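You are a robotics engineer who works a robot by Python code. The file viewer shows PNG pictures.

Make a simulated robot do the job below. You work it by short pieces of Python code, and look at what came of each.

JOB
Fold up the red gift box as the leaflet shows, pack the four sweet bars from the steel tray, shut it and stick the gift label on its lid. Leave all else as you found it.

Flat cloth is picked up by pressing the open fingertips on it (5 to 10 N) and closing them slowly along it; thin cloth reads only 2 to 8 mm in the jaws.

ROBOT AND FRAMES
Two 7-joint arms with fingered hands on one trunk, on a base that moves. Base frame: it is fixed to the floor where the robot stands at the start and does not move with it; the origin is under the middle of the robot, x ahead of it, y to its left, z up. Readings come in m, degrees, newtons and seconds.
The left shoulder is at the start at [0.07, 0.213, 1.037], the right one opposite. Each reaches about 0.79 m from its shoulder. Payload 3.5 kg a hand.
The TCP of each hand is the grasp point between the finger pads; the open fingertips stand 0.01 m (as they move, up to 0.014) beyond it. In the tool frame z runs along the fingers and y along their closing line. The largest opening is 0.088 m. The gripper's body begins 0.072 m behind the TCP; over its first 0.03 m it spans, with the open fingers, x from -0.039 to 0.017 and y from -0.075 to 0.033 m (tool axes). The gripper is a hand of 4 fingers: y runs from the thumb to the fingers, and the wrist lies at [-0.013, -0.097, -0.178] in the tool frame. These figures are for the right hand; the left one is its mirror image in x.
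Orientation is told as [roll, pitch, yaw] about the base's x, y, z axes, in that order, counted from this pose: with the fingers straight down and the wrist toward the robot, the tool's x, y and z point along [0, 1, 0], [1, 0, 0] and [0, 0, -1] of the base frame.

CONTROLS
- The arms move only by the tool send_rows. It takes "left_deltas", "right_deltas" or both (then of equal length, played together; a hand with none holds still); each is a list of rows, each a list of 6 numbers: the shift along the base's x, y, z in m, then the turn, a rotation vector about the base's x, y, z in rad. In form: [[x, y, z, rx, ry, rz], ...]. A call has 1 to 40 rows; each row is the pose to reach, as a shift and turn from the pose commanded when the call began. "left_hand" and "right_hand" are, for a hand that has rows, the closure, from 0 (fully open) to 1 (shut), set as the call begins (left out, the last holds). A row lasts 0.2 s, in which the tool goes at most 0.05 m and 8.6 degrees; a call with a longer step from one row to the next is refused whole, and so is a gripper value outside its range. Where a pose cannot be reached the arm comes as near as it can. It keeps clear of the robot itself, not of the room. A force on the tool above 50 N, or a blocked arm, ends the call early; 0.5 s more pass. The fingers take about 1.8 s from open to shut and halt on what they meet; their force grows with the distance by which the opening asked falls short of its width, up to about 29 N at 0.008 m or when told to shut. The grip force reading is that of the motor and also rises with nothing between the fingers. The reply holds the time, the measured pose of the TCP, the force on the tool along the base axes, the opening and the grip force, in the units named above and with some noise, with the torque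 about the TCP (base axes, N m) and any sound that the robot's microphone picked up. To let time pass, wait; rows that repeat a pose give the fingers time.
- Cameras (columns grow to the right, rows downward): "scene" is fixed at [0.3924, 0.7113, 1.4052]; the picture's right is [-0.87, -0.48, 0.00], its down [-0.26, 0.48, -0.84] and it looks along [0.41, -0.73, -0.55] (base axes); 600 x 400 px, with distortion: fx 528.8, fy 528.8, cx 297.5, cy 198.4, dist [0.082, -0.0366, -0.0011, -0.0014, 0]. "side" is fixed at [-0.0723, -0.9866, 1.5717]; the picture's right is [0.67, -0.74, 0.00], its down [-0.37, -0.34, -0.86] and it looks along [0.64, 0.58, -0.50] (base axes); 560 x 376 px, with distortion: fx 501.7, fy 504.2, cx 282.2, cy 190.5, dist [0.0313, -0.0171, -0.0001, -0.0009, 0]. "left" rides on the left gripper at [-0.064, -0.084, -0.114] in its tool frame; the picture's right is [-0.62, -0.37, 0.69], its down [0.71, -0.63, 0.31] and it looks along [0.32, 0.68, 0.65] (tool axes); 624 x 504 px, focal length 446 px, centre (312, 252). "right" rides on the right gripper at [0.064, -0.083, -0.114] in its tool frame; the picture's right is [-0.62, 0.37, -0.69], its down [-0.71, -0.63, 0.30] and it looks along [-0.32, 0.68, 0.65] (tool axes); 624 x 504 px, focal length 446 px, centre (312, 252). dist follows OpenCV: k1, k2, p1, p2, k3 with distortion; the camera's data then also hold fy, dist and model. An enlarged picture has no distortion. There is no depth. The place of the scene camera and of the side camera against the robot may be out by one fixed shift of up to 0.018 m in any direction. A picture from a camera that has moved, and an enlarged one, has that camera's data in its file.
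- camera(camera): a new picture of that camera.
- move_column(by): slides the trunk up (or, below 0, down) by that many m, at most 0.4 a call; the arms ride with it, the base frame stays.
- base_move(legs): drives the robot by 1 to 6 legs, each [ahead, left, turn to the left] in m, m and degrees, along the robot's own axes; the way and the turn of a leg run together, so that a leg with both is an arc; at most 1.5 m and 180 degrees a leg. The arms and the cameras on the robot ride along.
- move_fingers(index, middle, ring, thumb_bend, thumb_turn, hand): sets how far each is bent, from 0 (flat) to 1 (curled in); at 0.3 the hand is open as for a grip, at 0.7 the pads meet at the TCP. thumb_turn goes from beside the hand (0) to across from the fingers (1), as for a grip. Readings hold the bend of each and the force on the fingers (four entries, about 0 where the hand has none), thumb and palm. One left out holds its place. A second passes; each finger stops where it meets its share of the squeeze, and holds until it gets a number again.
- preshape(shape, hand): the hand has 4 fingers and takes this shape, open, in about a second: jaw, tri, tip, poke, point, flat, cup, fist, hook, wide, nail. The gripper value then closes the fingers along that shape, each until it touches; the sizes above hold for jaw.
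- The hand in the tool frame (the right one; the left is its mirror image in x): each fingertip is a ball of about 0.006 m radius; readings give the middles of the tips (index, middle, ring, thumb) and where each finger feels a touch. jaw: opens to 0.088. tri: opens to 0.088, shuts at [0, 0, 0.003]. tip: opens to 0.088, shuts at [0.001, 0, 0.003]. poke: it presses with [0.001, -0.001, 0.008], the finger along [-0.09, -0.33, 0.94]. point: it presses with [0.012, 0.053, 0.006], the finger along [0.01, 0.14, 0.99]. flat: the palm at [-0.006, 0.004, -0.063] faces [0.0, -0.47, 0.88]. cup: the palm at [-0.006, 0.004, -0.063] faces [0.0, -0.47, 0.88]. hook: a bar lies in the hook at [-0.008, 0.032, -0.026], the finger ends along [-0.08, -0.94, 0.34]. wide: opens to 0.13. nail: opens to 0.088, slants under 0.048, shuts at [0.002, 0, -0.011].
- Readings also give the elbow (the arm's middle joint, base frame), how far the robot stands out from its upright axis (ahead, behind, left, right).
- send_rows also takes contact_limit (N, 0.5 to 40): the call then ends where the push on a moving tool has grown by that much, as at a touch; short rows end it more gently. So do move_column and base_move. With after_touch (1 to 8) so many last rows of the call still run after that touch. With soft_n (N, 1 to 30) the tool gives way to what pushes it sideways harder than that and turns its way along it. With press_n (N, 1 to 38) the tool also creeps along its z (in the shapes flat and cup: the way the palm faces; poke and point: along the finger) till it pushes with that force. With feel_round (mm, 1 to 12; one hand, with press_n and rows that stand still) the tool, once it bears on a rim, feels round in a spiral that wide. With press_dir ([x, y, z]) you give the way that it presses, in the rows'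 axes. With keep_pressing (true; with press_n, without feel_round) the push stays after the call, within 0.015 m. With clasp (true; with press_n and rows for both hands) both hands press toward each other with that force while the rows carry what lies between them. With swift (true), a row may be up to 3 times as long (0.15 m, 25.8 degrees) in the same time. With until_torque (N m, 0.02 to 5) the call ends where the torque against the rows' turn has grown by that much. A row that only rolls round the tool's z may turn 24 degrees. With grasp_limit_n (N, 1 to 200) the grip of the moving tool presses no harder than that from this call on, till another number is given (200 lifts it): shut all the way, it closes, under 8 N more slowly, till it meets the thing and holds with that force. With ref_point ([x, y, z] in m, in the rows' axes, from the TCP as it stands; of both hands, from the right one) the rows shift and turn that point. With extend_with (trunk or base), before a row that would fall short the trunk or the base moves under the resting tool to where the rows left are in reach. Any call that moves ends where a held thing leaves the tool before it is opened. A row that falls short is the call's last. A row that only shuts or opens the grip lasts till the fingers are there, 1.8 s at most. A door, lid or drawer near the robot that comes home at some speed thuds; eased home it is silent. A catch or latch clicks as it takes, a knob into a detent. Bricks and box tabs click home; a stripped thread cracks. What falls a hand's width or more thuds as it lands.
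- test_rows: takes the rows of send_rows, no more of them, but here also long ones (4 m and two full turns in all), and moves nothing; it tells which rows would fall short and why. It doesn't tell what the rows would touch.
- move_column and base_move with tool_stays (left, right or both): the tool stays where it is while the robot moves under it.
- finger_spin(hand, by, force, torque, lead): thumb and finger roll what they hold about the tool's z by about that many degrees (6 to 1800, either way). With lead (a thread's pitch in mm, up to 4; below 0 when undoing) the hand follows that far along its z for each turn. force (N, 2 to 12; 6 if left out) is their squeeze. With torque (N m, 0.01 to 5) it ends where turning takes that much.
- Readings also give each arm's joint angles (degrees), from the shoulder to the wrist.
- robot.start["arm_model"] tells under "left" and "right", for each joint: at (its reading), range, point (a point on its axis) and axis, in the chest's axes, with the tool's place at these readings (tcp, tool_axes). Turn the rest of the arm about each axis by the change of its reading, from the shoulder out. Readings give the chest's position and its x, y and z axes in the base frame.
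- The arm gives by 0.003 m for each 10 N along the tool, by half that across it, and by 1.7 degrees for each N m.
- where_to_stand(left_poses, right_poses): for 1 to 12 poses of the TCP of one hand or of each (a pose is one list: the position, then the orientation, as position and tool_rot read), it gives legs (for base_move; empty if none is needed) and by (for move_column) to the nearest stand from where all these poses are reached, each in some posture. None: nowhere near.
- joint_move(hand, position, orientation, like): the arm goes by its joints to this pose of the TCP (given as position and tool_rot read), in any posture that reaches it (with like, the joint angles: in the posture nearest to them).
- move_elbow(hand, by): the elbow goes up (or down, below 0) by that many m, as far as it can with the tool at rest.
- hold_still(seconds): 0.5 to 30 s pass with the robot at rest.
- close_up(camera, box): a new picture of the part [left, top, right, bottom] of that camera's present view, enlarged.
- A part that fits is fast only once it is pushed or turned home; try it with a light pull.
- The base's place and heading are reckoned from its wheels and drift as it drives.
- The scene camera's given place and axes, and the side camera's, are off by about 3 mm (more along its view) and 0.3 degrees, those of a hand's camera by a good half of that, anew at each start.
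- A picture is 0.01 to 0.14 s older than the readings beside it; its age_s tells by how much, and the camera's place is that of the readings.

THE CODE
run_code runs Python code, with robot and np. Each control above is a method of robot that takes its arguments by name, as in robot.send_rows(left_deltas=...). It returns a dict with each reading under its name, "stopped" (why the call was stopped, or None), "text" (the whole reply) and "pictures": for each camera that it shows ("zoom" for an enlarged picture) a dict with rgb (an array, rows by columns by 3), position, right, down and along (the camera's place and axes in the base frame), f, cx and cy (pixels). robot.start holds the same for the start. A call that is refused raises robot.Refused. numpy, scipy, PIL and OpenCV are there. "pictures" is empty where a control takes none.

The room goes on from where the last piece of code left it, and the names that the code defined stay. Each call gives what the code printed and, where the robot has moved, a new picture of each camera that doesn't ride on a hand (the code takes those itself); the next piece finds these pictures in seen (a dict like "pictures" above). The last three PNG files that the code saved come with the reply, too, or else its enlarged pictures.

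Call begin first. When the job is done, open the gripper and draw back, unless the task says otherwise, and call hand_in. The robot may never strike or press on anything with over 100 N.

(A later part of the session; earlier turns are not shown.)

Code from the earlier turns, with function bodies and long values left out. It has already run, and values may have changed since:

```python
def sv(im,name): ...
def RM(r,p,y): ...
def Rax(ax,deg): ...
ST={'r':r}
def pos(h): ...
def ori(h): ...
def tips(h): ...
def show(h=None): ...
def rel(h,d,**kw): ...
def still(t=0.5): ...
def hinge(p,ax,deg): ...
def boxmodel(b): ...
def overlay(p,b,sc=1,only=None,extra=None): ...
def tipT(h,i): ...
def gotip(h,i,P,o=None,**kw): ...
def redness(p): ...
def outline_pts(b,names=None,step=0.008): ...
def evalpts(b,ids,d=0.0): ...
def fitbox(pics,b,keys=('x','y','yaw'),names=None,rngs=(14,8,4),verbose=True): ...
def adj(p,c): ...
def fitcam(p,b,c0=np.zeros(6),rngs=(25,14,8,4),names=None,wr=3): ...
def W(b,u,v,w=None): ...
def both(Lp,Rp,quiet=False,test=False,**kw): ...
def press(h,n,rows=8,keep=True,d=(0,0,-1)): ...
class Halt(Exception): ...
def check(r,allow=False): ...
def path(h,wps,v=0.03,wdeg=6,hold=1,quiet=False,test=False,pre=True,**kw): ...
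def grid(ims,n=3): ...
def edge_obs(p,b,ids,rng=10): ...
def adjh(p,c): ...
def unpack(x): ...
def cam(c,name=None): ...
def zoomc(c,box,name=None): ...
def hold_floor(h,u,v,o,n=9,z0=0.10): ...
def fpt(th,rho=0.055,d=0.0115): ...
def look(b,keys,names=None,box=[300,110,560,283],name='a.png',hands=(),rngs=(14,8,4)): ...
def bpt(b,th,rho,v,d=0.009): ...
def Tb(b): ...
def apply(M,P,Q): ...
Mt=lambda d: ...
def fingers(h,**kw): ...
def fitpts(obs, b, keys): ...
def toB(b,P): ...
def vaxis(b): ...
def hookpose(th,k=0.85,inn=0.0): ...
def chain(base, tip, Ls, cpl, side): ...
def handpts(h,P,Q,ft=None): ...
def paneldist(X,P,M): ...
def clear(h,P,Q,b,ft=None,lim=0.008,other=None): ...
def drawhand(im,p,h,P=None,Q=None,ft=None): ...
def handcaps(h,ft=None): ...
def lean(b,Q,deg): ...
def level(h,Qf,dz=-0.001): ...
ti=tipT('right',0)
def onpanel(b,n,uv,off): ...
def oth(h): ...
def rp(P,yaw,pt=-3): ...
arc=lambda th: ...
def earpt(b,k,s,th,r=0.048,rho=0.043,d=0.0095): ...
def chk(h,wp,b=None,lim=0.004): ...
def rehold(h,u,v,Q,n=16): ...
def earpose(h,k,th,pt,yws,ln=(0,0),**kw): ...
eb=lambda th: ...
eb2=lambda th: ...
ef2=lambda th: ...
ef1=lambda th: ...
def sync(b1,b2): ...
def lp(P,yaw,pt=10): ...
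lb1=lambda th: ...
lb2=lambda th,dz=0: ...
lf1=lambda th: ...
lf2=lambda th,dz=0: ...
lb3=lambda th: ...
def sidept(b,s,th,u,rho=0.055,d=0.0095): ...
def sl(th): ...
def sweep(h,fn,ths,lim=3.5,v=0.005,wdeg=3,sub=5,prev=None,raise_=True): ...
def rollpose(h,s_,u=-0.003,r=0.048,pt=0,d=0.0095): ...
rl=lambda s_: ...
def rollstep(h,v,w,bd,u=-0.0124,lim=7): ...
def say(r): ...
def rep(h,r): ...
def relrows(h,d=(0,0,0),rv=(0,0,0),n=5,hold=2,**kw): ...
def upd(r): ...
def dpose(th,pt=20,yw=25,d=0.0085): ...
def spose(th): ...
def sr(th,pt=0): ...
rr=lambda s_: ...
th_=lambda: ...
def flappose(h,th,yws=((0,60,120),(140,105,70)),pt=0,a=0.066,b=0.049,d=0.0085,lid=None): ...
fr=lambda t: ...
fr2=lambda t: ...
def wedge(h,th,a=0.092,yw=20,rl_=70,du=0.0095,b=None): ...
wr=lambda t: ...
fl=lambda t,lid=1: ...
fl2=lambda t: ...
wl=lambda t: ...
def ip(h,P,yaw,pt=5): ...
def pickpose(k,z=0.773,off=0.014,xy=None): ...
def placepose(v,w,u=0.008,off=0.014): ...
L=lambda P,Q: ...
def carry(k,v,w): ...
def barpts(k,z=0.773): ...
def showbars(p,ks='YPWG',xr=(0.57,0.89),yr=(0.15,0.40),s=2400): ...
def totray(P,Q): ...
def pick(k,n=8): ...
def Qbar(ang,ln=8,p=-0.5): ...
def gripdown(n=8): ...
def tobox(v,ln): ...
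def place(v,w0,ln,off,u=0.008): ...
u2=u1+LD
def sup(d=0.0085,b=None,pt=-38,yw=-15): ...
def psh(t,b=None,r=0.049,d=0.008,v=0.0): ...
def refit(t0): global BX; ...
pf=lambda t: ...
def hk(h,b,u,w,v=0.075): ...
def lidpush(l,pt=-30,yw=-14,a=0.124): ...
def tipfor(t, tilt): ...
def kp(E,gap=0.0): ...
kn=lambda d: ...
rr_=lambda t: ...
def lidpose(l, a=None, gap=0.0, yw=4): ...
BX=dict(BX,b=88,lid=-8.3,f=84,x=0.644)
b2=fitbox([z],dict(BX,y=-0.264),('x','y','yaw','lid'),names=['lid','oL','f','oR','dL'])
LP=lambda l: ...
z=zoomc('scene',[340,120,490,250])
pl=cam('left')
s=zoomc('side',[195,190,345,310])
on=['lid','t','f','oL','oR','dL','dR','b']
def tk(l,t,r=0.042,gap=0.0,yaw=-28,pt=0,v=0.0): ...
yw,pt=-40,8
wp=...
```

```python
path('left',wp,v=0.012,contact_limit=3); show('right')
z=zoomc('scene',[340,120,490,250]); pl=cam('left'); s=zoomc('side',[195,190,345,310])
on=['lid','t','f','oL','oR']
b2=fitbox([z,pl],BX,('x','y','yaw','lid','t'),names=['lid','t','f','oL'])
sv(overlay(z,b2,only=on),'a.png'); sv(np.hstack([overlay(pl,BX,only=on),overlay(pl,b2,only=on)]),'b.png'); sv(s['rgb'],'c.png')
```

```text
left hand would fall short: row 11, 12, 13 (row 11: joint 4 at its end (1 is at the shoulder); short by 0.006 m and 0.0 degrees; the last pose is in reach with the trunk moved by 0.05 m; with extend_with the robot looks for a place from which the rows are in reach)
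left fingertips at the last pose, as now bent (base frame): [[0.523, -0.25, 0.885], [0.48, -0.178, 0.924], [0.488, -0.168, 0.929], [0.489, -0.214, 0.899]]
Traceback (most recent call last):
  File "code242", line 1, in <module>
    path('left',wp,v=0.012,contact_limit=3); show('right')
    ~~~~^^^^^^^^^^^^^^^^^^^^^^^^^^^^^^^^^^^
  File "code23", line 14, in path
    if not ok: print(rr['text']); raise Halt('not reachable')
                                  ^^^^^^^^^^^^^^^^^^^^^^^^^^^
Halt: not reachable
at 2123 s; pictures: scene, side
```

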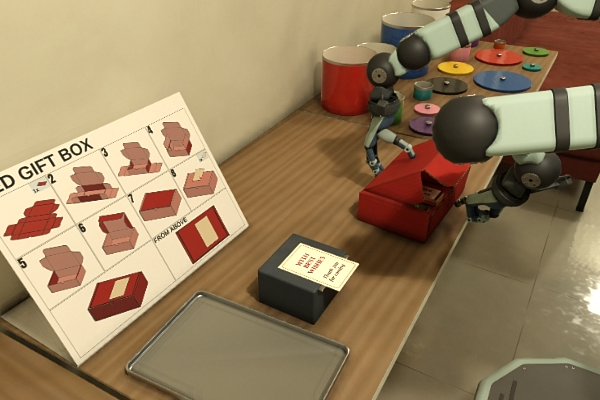

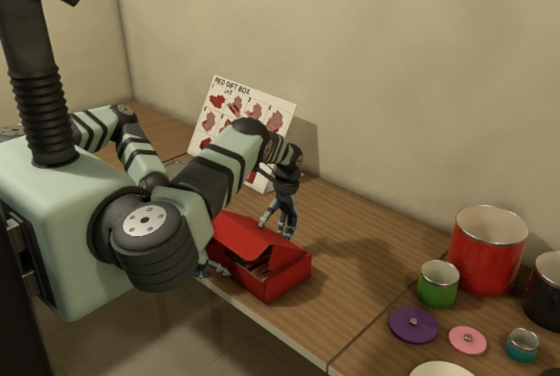

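```python
print([l for l in ST['r']['text'].split('\n') if 'trunk' in l or 'chest' in l])
r=upd(robot.move_column(by=0.03,tool_stays='both')); show()
ok1=path('right',[LP(l) for l in range(58,95,3)],test=True,v=0.01)
ok=path('left',wp,test=True,v=0.012)
if ok and ok1:
    path('left',wp,v=0.012,contact_limit=3); show('right')
    z=zoomc('scene',[340,120,490,250]); pl=cam('left'); s=zoomc('side',[195,190,345,310])
    on=['lid','t','f','oL','oR']
    b2=fitbox([z,pl],BX,('x','y','yaw','lid','t'),names=['lid','t','f','oL'])
    sv(overlay(z,b2,only=on),'a.png'); sv(np.hstack([overlay(pl,BX,only=on),overlay(pl,b2,only=on)]),'b.png'); sv(s['rgb'],'c.png')
```

```text
['trunk travel left (down, up): [-0.726, 0.114]', 'chest position: [0.1662, -0.2627, 1.1617]', 'chest axes: [[1.0, 0.0025, -0.0036], [-0.0025, 1.0, -0.0008], [0.0036, 0.0008, 1.0]]']
left p [0.4836, -0.2081, 0.7822] rot [-0.2, 5.7, -30.0] F [-0.1, 0.6, 0.5] w 0.0359 ff [0.0, 0.1, 0.1, 0.1, 0.0, 0.0] q [78, 28, 59, 128, 43, 57, -40]
right p [0.6935, -0.2649, 0.8485] rot [0.1, 43.1, -1.1] F [-0.1, -0.1, 1.5] w 0.0775 ff [0.1, 0.0, 0.1, 0.0, 1.3, 0.0] q [97, -18, 16, 44, 20, -57, 6]
every row is in reach
every row is in reach
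left p [0.4735, -0.1833, 0.8765] rot [0.0, 7.7, -46.8] F [1.0, 0.4, 0.4] w 0.0359 ff [0.0, 0.1, 0.0, 0.1, 0.1, 0.1] q [100, 35, 59, 142, 47, 37, -44]
left joints allow a turn about the tool's z of: [150.0, 0.0]
right p [0.6937, -0.2652, 0.849] rot [0.2, 43.1, -1.1] F [1.3, -0.1, 1.7] w 0.0777 ff [0.0, 0.0, 0.0, 0.0, 1.7, 0.0] q [97, -18, 16, 44, 20, -57, 6]
left joints allow a turn about the tool's z of: [150.0, 0.0]
fit {'x': 0.6439, 'y': -0.2645, 'yaw': -4.2296, 'lid': 57.8174, 't': 55.0446} n [62, 35] med 0.82
at 2132 s; pictures: scene, side, a.png, b.png, c.png
```

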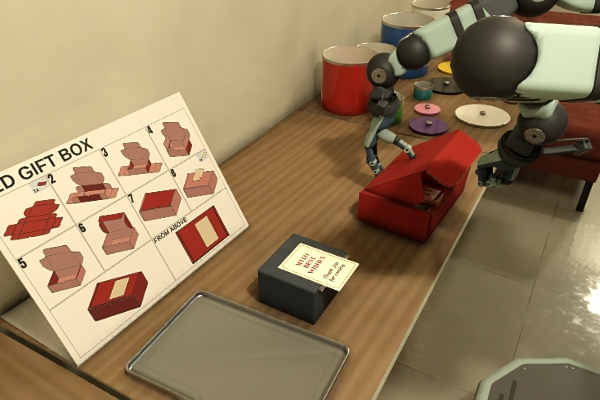

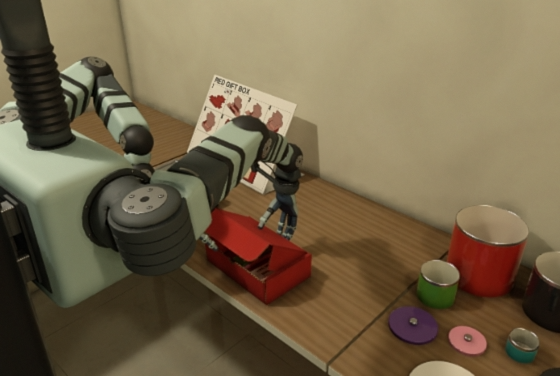

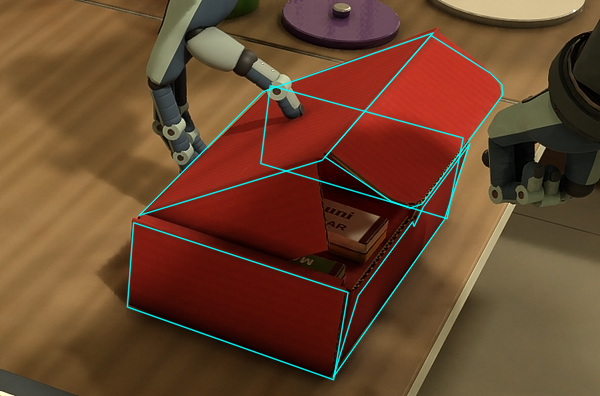

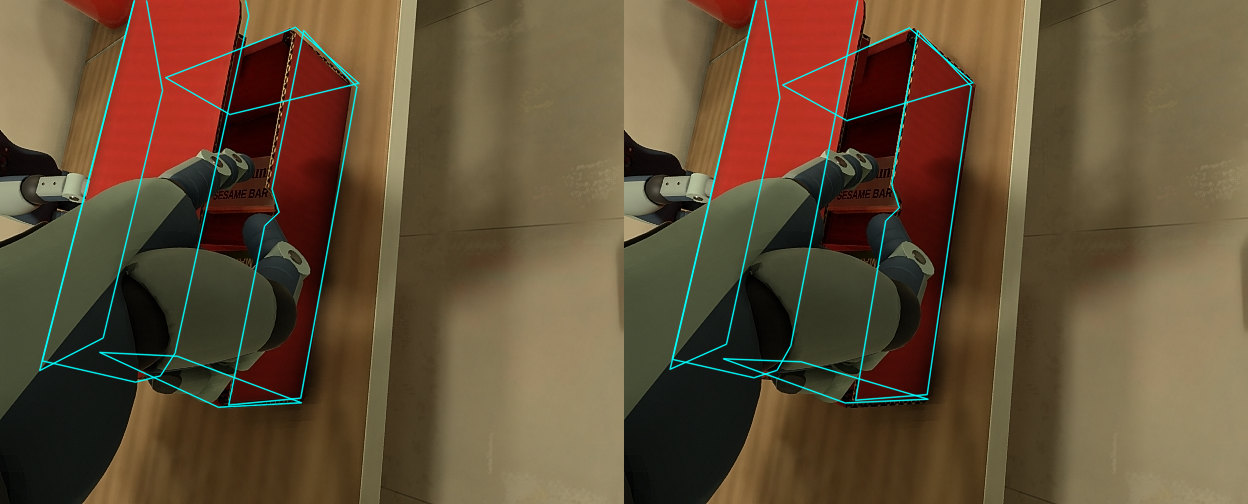

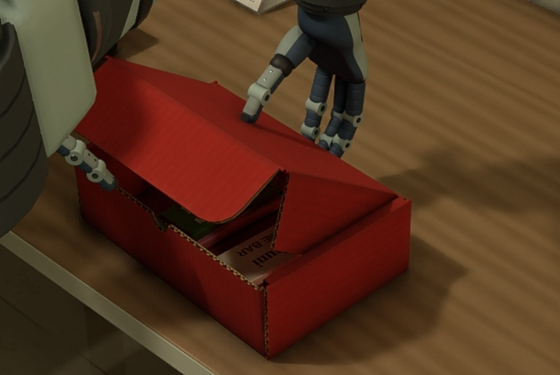

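```python
b3=fitbox([z,pl],dict(BX,x=0.642,yaw=-6,f=87,t=61),('x','y','yaw','lid','t','f'),names=['lid','t','f','oL'],rngs=(6,4,3))
b4=fitbox([pl],b3,('x','y','yaw','t','f'),names=['t','f'],rngs=(6,4,3))
sv(overlay(z,b3,only=on),'a.png'); sv(np.hstack([overlay(pl,b3,only=on,sc=1.5)[:,150:650],overlay(pl,b4,only=on,sc=1.5)[:,150:650]]),'b.png')
```

```text
fit {'x': 0.6441, 'y': -0.2649, 'yaw': -4.3062, 'lid': 57.8538, 't': 53.3279, 'f': 84.0606} n [62, 31] med 0.75
fit {'x': 0.644, 'y': -0.2644, 'yaw': -5.9134, 't': 53.0925, 'f': 84.1324} n [26] med 0.29
at 2132 s; pictures: a.png, b.png
```

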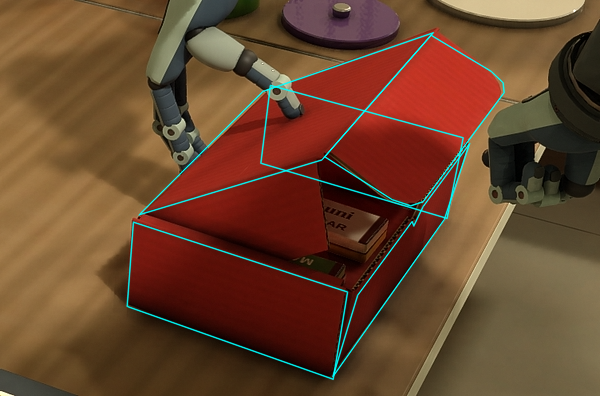

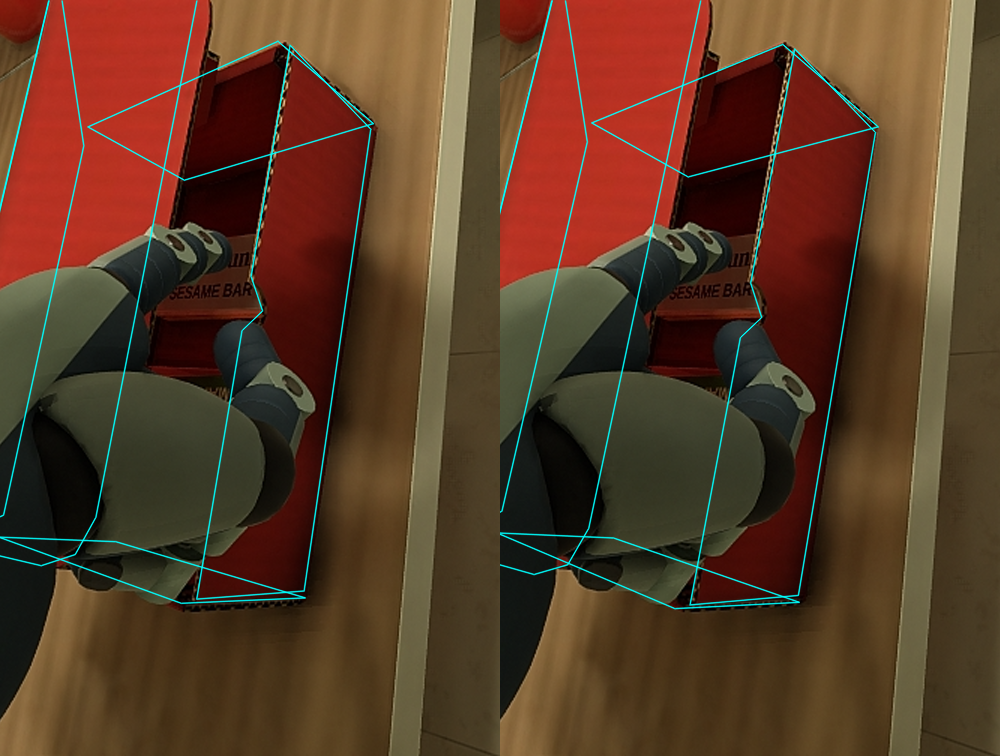

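```python
BX.update(x=0.643,y=-0.265,yaw=-5.5,t=62,lid=57.8,f=85)
LP=lambda l:lidpose(l,yw=4.5)[:2]
th=sweep('right',LP,[58,61,64],lim=4.5); BX['lid']=64; show('right')
TK=lambda t:tk(64,t,0.042,yaw=-41.5,pt=8)
path('left',[tk(64,60,0.042,gap=0.006,yaw=-41.5,pt=8)],v=0.008,contact_limit=3)
th=sweep('left',TK,[62,66,70,75,80],lim=4.5); BX['t']=th
show()
z=zoomc('scene',[340,120,490,250]); pl=cam('left'); s=zoomc('side',[195,190,345,310])
sv(overlay(z,BX,only=on),'a.png'); sv(overlay(pl,BX,only=on),'b.png'); sv(s['rgb'],'c.png')
```

```text
58:1.2 61:1.5 64:1.9
right p [0.6929, -0.2652, 0.8393] rot [-0.1, 42.8, -1.3] F [-0.4, 0.8, 2.3] w 0.0778 ff [0.0, 0.0, 0.1, 0.0, 1.9, 0.0] q [96, -18, 15, 44, 20, -56, 6]
right joints allow a turn about the tool's z of: [10.0, -50.0]
left p [0.5016, -0.1876, 0.8809] rot [-0.1, 7.9, -47.3] F [-0.1, 0.0, 0.3] w 0.0359 ff [0.0, 0.1, 0.0, 0.1, 0.0, 0.0] q [102, 36, 60, 137, 45, 31, -49]
left joints allow a turn about the tool's z of: [150.0, -10.0]
62:1.6 66:1.1 70:1.9 75:1.4 80:1.3
left p [0.511, -0.1919, 0.8632] rot [0.2, 8.0, -47.1] F [-0.8, -0.1, 0.9] w 0.0363 ff [1.3, 0.1, 0.0, 0.0, 0.1, 0.0] q [98, 35, 60, 133, 43, 32, -53]
right p [0.6938, -0.2646, 0.8407] rot [-0.1, 42.5, -1.3] F [0.6, -0.4, -0.4] w 0.0877 ff [0.6, 0.4, 0.1, 0.1, 0.1, 0.1] q [96, -18, 15, 44, 20, -56, 6]
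left joints allow a turn about the tool's z of: [140.0, -20.0]
at 2143 s; pictures: scene, side, a.png, b.png, c.png
```

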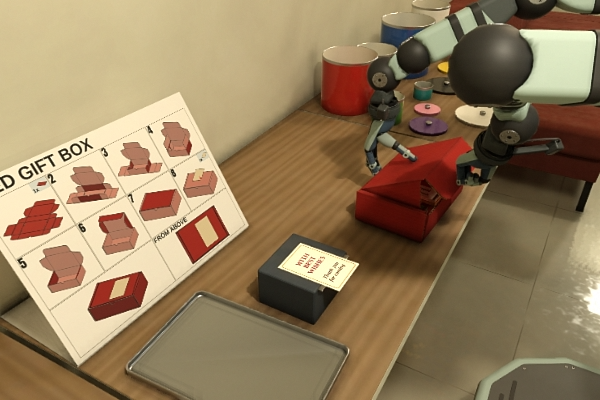

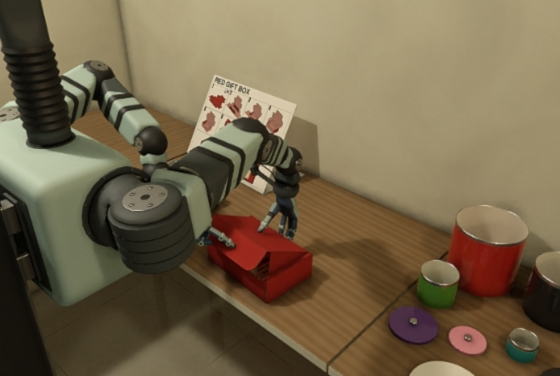

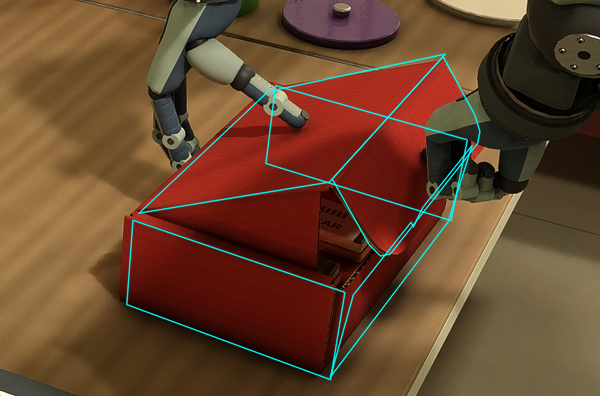

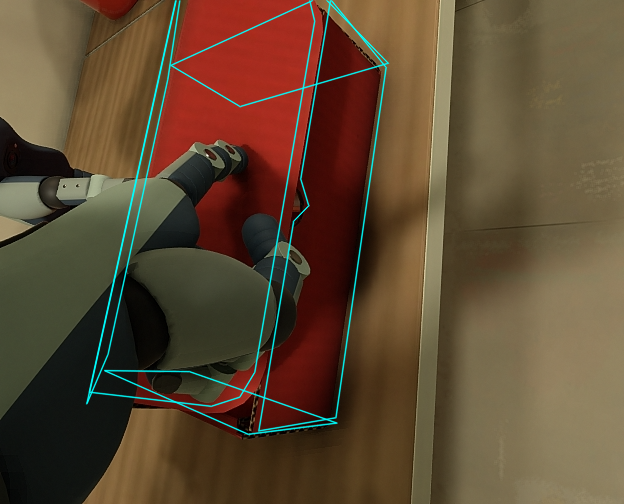

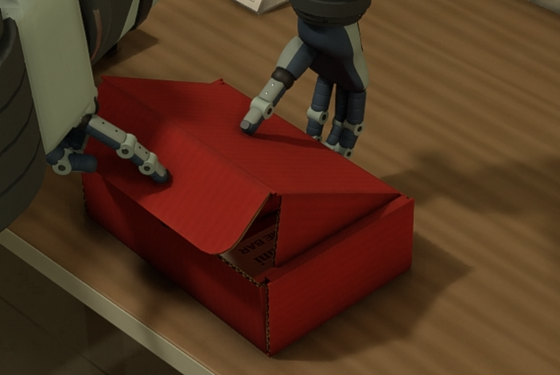

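```python
b3=fitbox([z],dict(BX,x=0.647,y=-0.262,lid=66,t=72),('x','y','yaw','lid','t'),names=['lid','t','f','oL'],rngs=(8,5,3))
b4=fitbox([s],dict(b3,y=-0.272),('x','y','yaw','lid','t'),names=['lid','t','f','oR'],rngs=(8,5,3))
sv(overlay(z,b3,only=on),'a.png'); sv(overlay(pl,b3,only=on),'b.png'); sv(overlay(s,b4,only=on),'c.png')
for b in (b3,b4): print(np.round(toB(b,onpanel(b,'t',(u2+0.0635,0),0)),4),toB(b,tips('left')[0]),toB(b,tips('right')[0]),toB(b,tips('right')[3]))
```

```text
fit {'x': 0.6483, 'y': -0.2621, 'yaw': -5.2408, 'lid': 65.7557, 't': 61.0004} n [58] med 0.82
fit {'x': 0.6468, 'y': -0.2741, 'yaw': -5.9579, 'lid': 64.5596, 't': 64.0403} n [48] med 0.56
[-0.1051  0.      0.0992] [-0.0874 -0.0042  0.1138] [0.0808 0.009  0.0449] [ 0.0087 -0.0003  0.1133]
[-0.1026  0.      0.1003] [-0.087   0.0069  0.1138] [0.0809 0.0222 0.0449] [0.009  0.012  0.1133]
at 2143 s; pictures: a.png, b.png, c.png
```

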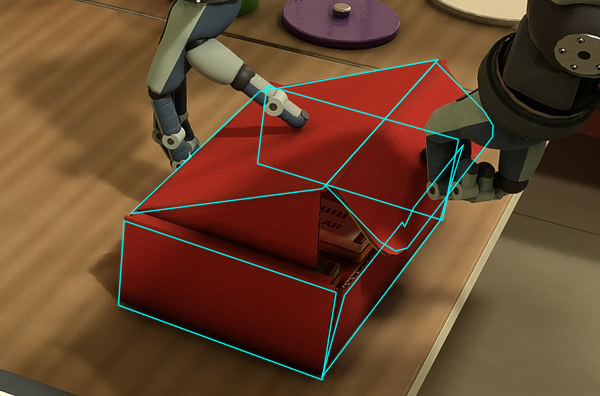

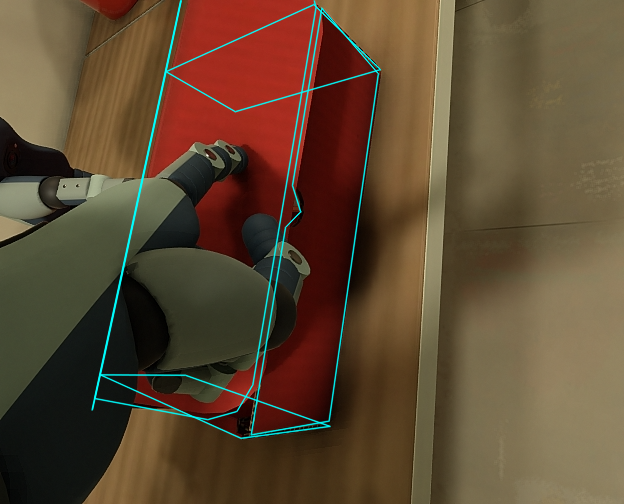

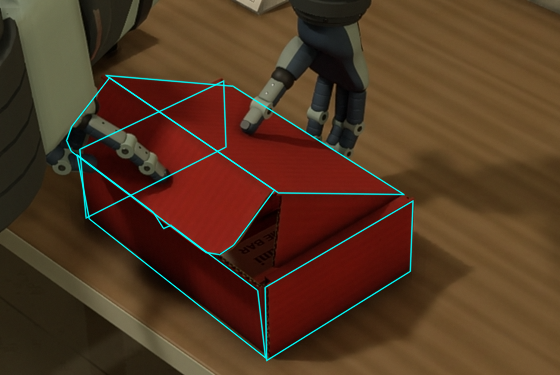

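```python
BX.update(x=0.648,y=-0.264,yaw=-5.5,lid=65.5,t=69)
def state():
    print('Lidx',toB(BX,tips('left')[0]),'Ridx',toB(BX,tips('right')[0]),'Rth',toB(BX,tips('right')[3]),'ffL',ST['r']['left_finger forces'][:1],'ffR',ST['r']['right_finger forces'],'FL',ST['r']['left_ft_force'])
for u,w in [(-0.083,0.1125),(-0.079,0.111),(-0.075,0.1095)]:
    r=path('left',[ip('left',W(BX,u,-0.002,w),BX['yaw']-41.5,8)],v=0.003,quiet=True,pre=False,contact_limit=5); state()
    if r['stopped']: print(r['stopped']); break
def view(fit=True):
    global z,s,pl
    z=zoomc('scene',[340,120,490,250]); pl=cam('left'); s=zoomc('side',[195,190,345,310])
    sv(z['rgb'],'a.png'); sv(pl['rgb'],'b.png'); sv(s['rgb'],'c.png')
view()
```

```text
Lidx [-0.0837 -0.0074  0.1138] Ridx [0.0787 0.0109 0.0461] Rth [0.0091 0.0019 0.1129] ffL [1.4] ffR [2.0, 0.0, 0.0, 0.0, 0.1, 0.0] FL [-1.2, 0.4, 0.4]
Lidx [-0.0806  0.0027  0.111 ] Ridx [0.0816 0.0117 0.0459] Rth [0.0092 0.0017 0.1132] ffL [1.0] ffR [1.1, 0.5, 0.1, 0.0, 0.0, 0.0] FL [-0.1, 1.0, 1.0]
Lidx [-0.0746  0.0039  0.1053] Ridx [0.0814 0.0109 0.0453] Rth [0.0098 0.0008 0.1121] ffL [3.5] ffR [2.9, 0.5, 0.0, 0.1, 0.0, 0.0] FL [-3.2, 0.3, 2.2]
at 2148 s; pictures: scene, side, a.png, b.png, c.png
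```

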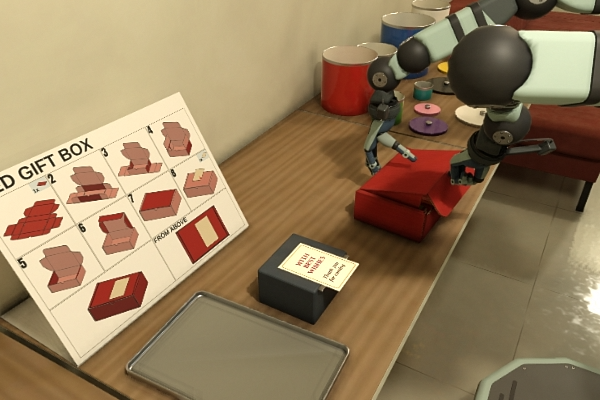

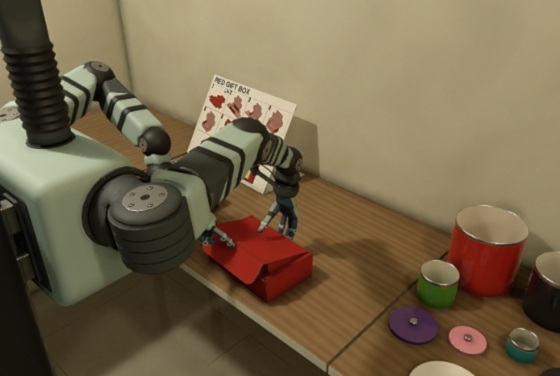

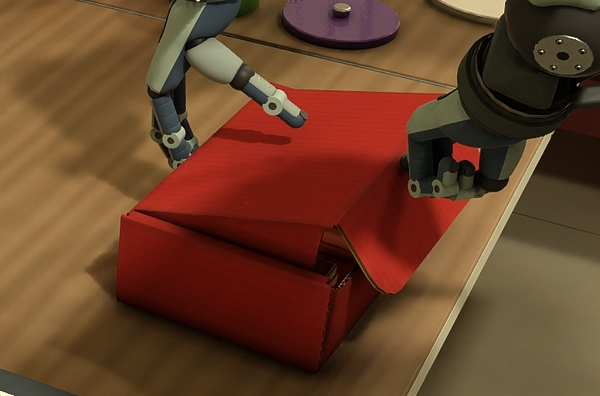

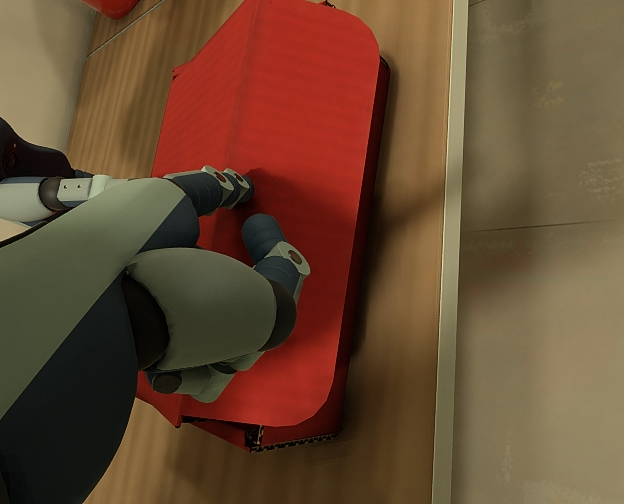

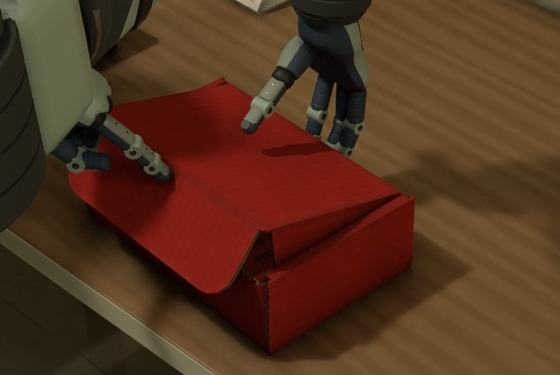

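```python
for u,w in [(-0.082,0.113),(-0.092,0.120),(-0.104,0.130),(-0.112,0.137)]:
    r=path('left',[ip('left',W(BX,u,-0.002,w),BX['yaw']-41.5,8)],v=0.004,quiet=True,pre=False,contact_limit=5); state()
    if r['stopped']: print(r['stopped']); break
still(1.0); state(); view()
for c in handcaps('left',None): print(c[0],np.round(c[1],3),np.round(c[2],3),c[3])
print({k:v for k,v in ST['r'].items() if 'elbow' in k or 'bend' in k})
```

```text
Lidx [-0.0797  0.0075  0.1105] Ridx [0.0802 0.0105 0.0455] Rth [0.0091 0.0004 0.1129] ffL [0.8] ffR [0.6, 0.0, 0.0, 0.0, 0.0, 0.0] FL [-0.5, 1.0, 1.4]
Lidx [-0.0912 -0.001   0.1214] Ridx [0.0806 0.0106 0.0455] Rth [0.0089 0.0006 0.1129] ffL [0.1] ffR [0.1, 0.1, 0.0, 0.0, 0.3, 0.0] FL [-0.1, -0.3, 0.4]
Lidx [-0.1047 -0.0025  0.13  ] Ridx [0.0795 0.01   0.0451] Rth [0.009  0.0006 0.113 ] ffL [0.1] ffR [0.1, 0.1, 0.1, 0.0, 0.5, 0.0] FL [-0.1, -0.6, -0.3]
Lidx [-0.1128 -0.0013  0.1375] Ridx [0.0795 0.01   0.045 ] Rth [ 0.0072 -0.0002  0.114 ] ffL [0.1] ffR [0.0, 0.0, 0.0, 0.1, 0.5, 0.0] FL [0.2, -0.6, 0.3]
Lidx [-0.1128 -0.0014  0.1375] Ridx [0.0795 0.01   0.045 ] Rth [0.0081 0.0002 0.1133] ffL [0.0] ffR [0.0, 0.2, 0.1, 0.0, 0.6, 0.0] FL [-0.5, -1.0, 0.0]
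index [-0.008  0.024 -0.052] [-0.009  0.055 -0.04 ] 0.0075
index [-0.009  0.055 -0.04 ] [-0.01  0.07 -0.03] 0.0072
indextip [-0.01  0.07 -0.03] [-0.01   0.08  -0.021] 0.0062
palm [-0.008  0.02  -0.056] [-0.001 -0.04  -0.1  ] 0.012
middle [ 0.009  0.027 -0.053] [ 0.008  0.008 -0.021] 0.0075
middle [ 0.008  0.008 -0.021] [ 0.008 -0.009 -0.033] 0.0072
middletip [ 0.008 -0.009 -0.033] [ 0.008 -0.006 -0.048] 0.0062
palm [ 0.009  0.023 -0.057] [ 0.009 -0.04  -0.1  ] 0.012
ring [ 0.025  0.023 -0.053] [ 0.022  0.002 -0.026] 0.0075
ring [ 0.022  0.002 -0.026] [ 0.021 -0.012 -0.039] 0.0072
ringtip [ 0.021 -0.012 -0.039] [ 0.021 -0.008 -0.053] 0.0062
palm [ 0.025  0.019 -0.057] [ 0.019 -0.04  -0.1  ] 0.012
thenar [-0.003 -0.028 -0.078] [-0.006 -0.011 -0.047] 0.012
thumb [-0.006 -0.011 -0.047] [-0.008  0.009 -0.03 ] 0.009
thumbtip [-0.008  0.009 -0.03 ] [-0.009  0.03  -0.028] 0.007
cam [-0.066 -0.088 -0.12 ] [-0.068 -0.094 -0.126] 0.016
cam [-0.066 -0.09  -0.122] [ 0.013 -0.073 -0.146] 0.006
flange [-0.009 -0.054 -0.12 ] [-0.009 -0.076 -0.15 ] 0.011
flange [-0.003 -0.041 -0.13 ] [-0.003 -0.064 -0.159] 0.011
flange [ 0.013 -0.036 -0.134] [ 0.013 -0.058 -0.163] 0.011
flange [ 0.029 -0.041 -0.13 ] [ 0.029 -0.064 -0.159] 0.011
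flange [ 0.035 -0.054 -0.12 ] [ 0.035 -0.076 -0.15 ] 0.011
flange [ 0.029 -0.066 -0.111] [ 0.029 -0.088 -0.141] 0.011
flange [ 0.013 -0.071 -0.107] [ 0.013 -0.094 -0.137] 0.011
flange [-0.003 -0.066 -0.111] [-0.003 -0.088 -0.141] 0.011
wrist [ 0.013 -0.097 -0.178] [ 0.013 -0.127 -0.218] 0.038
{'left_bend': [0.0, 1.0, 1.0, 1.0, 0.93], 'left_elbow': [0.4848, 0.0966, 1.2336], 'right_bend': [0.31, 0.3, 0.3, 0.06, 0.97], 'right_elbow': [0.5082, -0.3746, 1.1939]}
at 2155 s; pictures: scene, side, a.png, b.png, c.png
```

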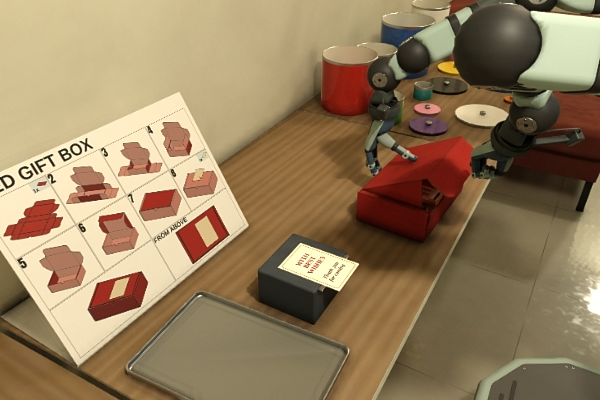

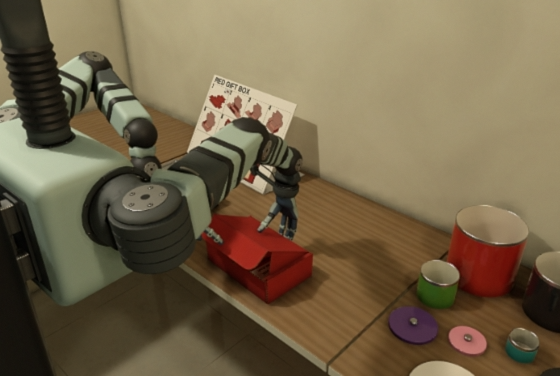

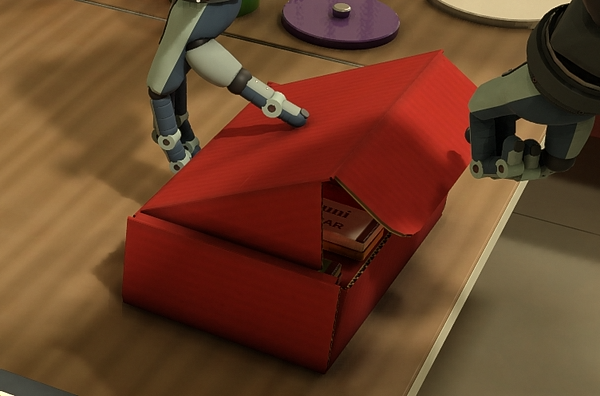

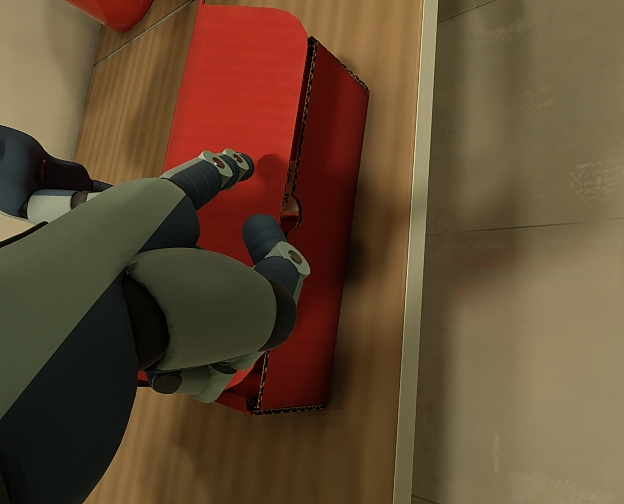

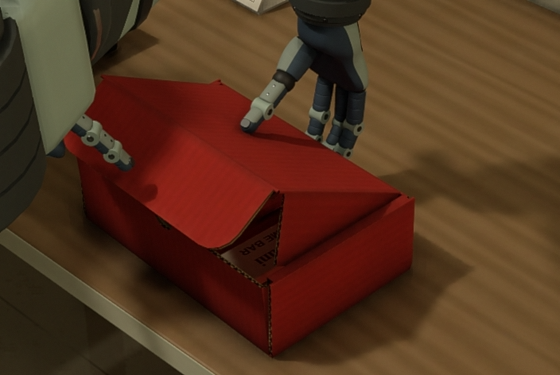

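```python
b3=fitbox([z],dict(BX,x=0.648,y=-0.262,lid=64,t=62),('x','y','yaw','lid','t'),names=['lid','t','f','oL'],rngs=(8,5,3))
b4=fitbox([s],dict(b3,y=-0.272),('x','y','yaw','lid','t'),names=['lid','t','f','oR'],rngs=(8,5,3))
b5=fitbox([pl],dict(b3,y=-0.264),('x','y','yaw'),names=['f'],rngs=(8,5,3))
sv(overlay(z,b3,only=on),'a.png'); sv(overlay(pl,b3,only=on),'b.png'); sv(overlay(s,b4,only=on),'c.png')
tiL=ti*[-1,1,1]
def vp(u,w,v=0.0,pt=52,ln=25,yw=0):
    Q=Rax((0,0,1),BX['yaw']+yw)@Rax((1,0,0),-ln)@RM(0,pt,0)
    return W(BX,u,v,w)-Q@tiL,Q
def tipuw(l,t): 
    bb=dict(BX,lid=l,t=t); return toB(bb,onpanel(bb,'t',(u2+0.0635,0),0))[[0,2]]
for t in (60,70,80,90,96,100): print(t,tipuw(62,t),tipuw(67,t))
for ln in (20,30):
    wp=[vp(-0.135,0.135,ln=ln),vp(-0.122,0.098,ln=ln),vp(-0.10,0.087,ln=ln),vp(-0.078,0.078,ln=ln)]
    path('left',wp,test=True,v=0.012)
```

```text
fit {'x': 0.6473, 'y': -0.2637, 'yaw': -4.3885, 'lid': 63.5739, 't': 52.29} n [63] med 0.88
fit {'x': 0.6456, 'y': -0.2747, 'yaw': -4.8817, 'lid': 63.5999, 't': 61.6597} n [47] med 0.5
fit {'x': 0.6433, 'y': -0.2634, 'yaw': -3.0602} n [14] med 0.35
60 [-0.1035  0.112 ] [-0.1063  0.0962]
70 [-0.0971  0.1029] [-0.0992  0.0877]
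80 [-0.0893  0.0951] [-0.0907  0.0806]
90 [-0.0802  0.0888] [-0.0811  0.0751]
96 [-0.0743  0.0857] [-0.075   0.0726]
100 [-0.0702  0.0841] [-0.0707  0.0713]
every row is in reach
every row is in reach
at 2155 s; pictures: scene, side, a.png, b.png, c.png
```

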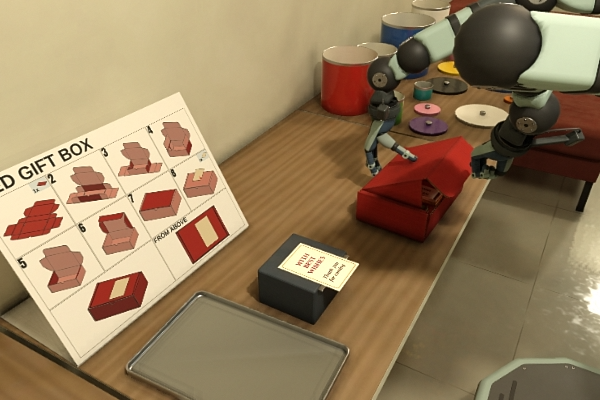

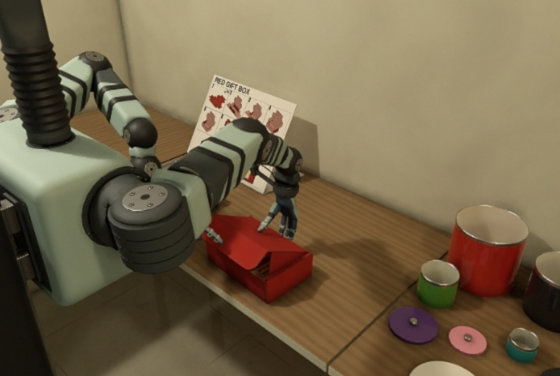

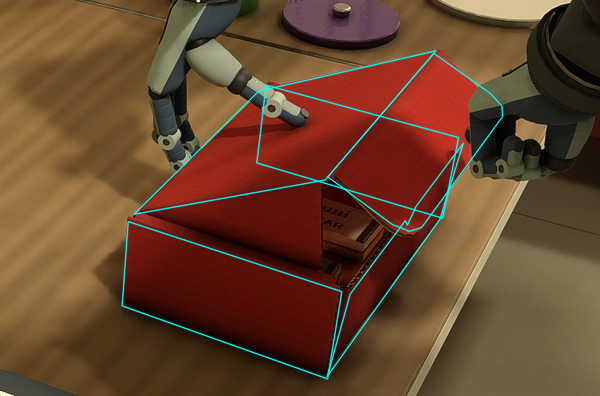

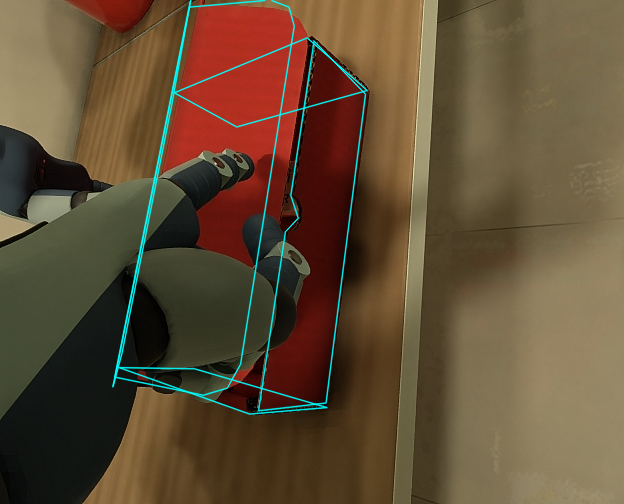

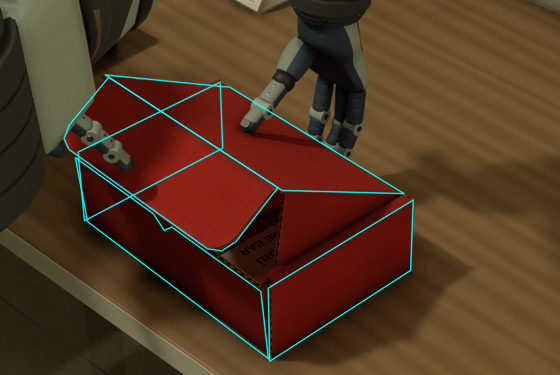

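```python
BX.update(x=0.646,y=-0.264,yaw=-4.3,lid=61,t=62,f=85)
ln=25
wp=[vp(-0.140,0.130,ln=ln),vp(-0.122,0.098,ln=ln)]
chk('left',wp,lim=0.012)
for t,w in [(62,0.097),(75,0.088),(85,0.081),(96,0.078)]:
    u=tipuw(61,t)[0]-0.008
    P,Q=vp(u,w,ln=ln); print(t,round(u,4),clear('left',P,Q,dict(BX,t=t),lim=0.012,other=oth('right')))
```

```text
[ 0.461 -0.219  0.9  ] index-t:11 indextip-t:12
62 -0.1097 index-t:-1 indextip-t:0
75 -0.1009 index-t:-2 indextip-t:-1
85 -0.0925 index-t:-2 indextip-t:-1 indextip-f:12
96 -0.0821 index-t:-2 indextip-t:-1 indextip-f:6
at 2155 s; pictures: none, as the robot has not moved
```

```python
rel('right',[0.0,0,0.004],v=0.003)
path('left',[(pos('left')+[-0.006,0.004,0.004],None)]+wp,v=0.015,wdeg=4,contact_limit=3); still(0.5); state(); view(); print(ST['r']['left_elbow'],ST['r']['right_elbow'])
```

```text
right p [0.6936, -0.2645, 0.8436] rot [0.0, 42.7, -1.2] F [0.4, 0.1, 1.4] w 0.0828 ff [0.1, 0.1, 0.1, 0.0, 0.9, 0.0] q [97, -18, 16, 44, 20, -56, 6]
right joints allow a turn about the tool's z of: [10.0, -50.0]
left p [0.4598, -0.2204, 0.9001] rot [-37.3, 45.5, -32.7] F [0.1, 0.0, 0.2] w 0.0364 ff [0.1, 0.1, 0.0, 0.0, 0.0, 0.0] q [98, 33, 64, 118, 47, -17, -13]
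left joints allow a turn about the tool's z of: [240.0, -60.0]
Lidx [-0.123  -0.0007  0.0988] Ridx [0.0831 0.0098 0.0489] Rth [0.0132 0.002  0.1138] ffL [0.0] ffR [0.0, 0.0, 0.1, 0.0, 0.8, 0.1] FL [0.6, -0.1, 0.4]
[0.4906, 0.0917, 1.2149] [0.5107, -0.3748, 1.1997]
at 2162 s; pictures: scene, side, a.png, b.png, c.png
```

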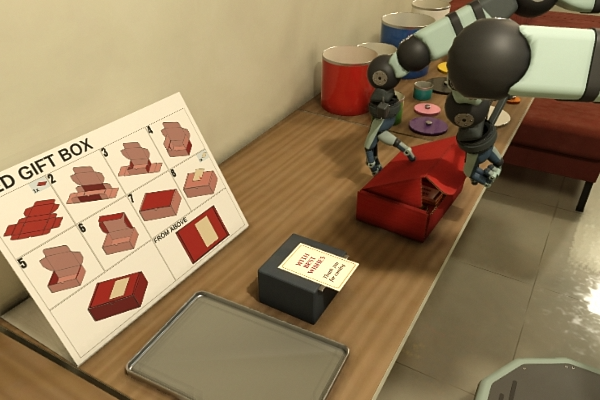

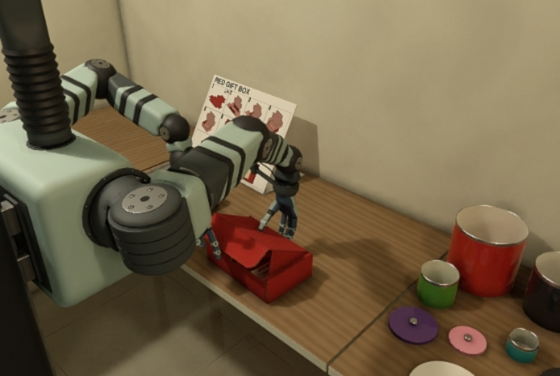

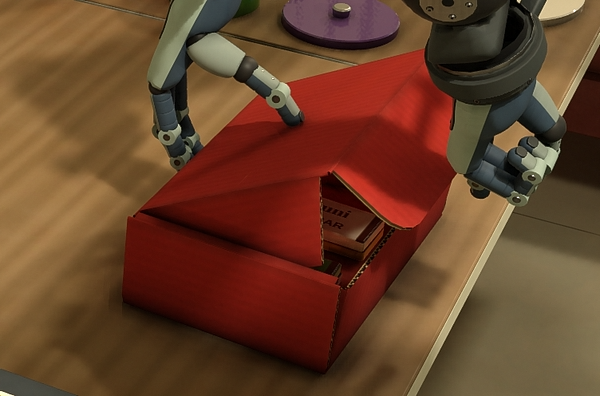

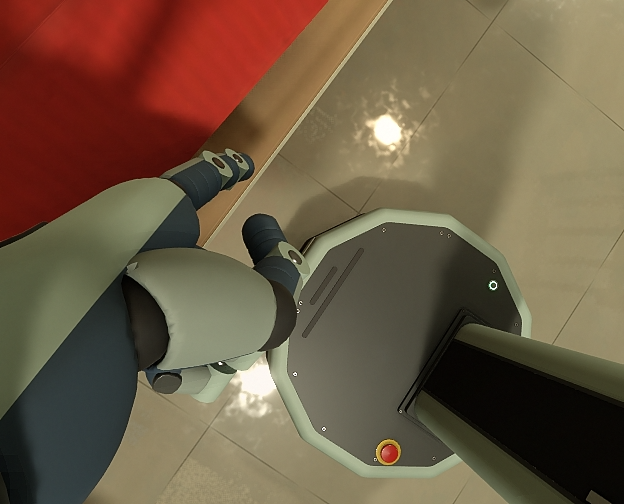

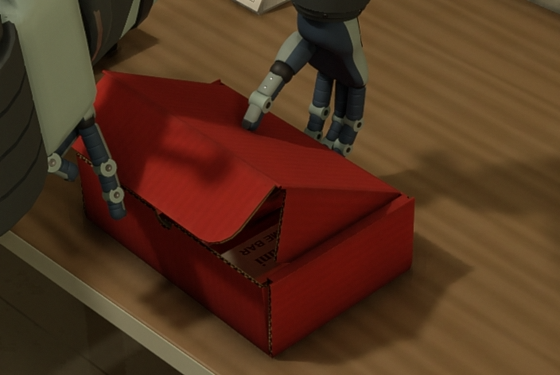

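```python
def stepL(L,lim=4.5,v=0.003):
    for u,w in L:
        r=path('left',[vp(u,w,ln=ln)],v=v,quiet=True,pre=False,hold=2,contact_limit=lim); state()
        if r['stopped'] or r['left_finger forces'][0]>lim: print('STOP',r['stopped']); break
stepL([(-0.111,0.096),(-0.106,0.092),(-0.101,0.088),(-0.096,0.084)])
view()
```

```text
Lidx [-0.1099  0.0023  0.0953] Ridx [0.0832 0.0096 0.0495] Rth [0.0134 0.0018 0.1145] ffL [2.4] ffR [0.0, 0.1, 0.0, 0.0, 2.6, 0.0] FL [-1.3, 0.7, -0.8]
Lidx [-0.1048 -0.0027  0.0938] Ridx [0.0828 0.0097 0.0487] Rth [0.0131 0.0019 0.1138] ffL [1.1] ffR [0.2, 0.2, 0.0, 0.1, 1.5, 0.1] FL [-0.9, -0.1, 0.1]
Lidx [-0.0949 -0.0001  0.0889] Ridx [0.0836 0.008  0.0503] Rth [ 0.0138 -0.0005  0.1151] ffL [2.6] ffR [0.3, 0.5, 0.1, 0.1, 2.5, 0.0] FL [-2.8, -0.5, 0.1]
Lidx [-0.0927  0.0074  0.0802] Ridx [0.0827 0.0083 0.0501] Rth [0.013  0.0004 0.1131] ffL [2.0] ffR [1.3, 0.2, 0.0, 0.1, 0.6, 0.1] FL [-1.5, -0.5, 1.2]
at 2171 s; pictures: scene, side, a.png, b.png, c.png
```

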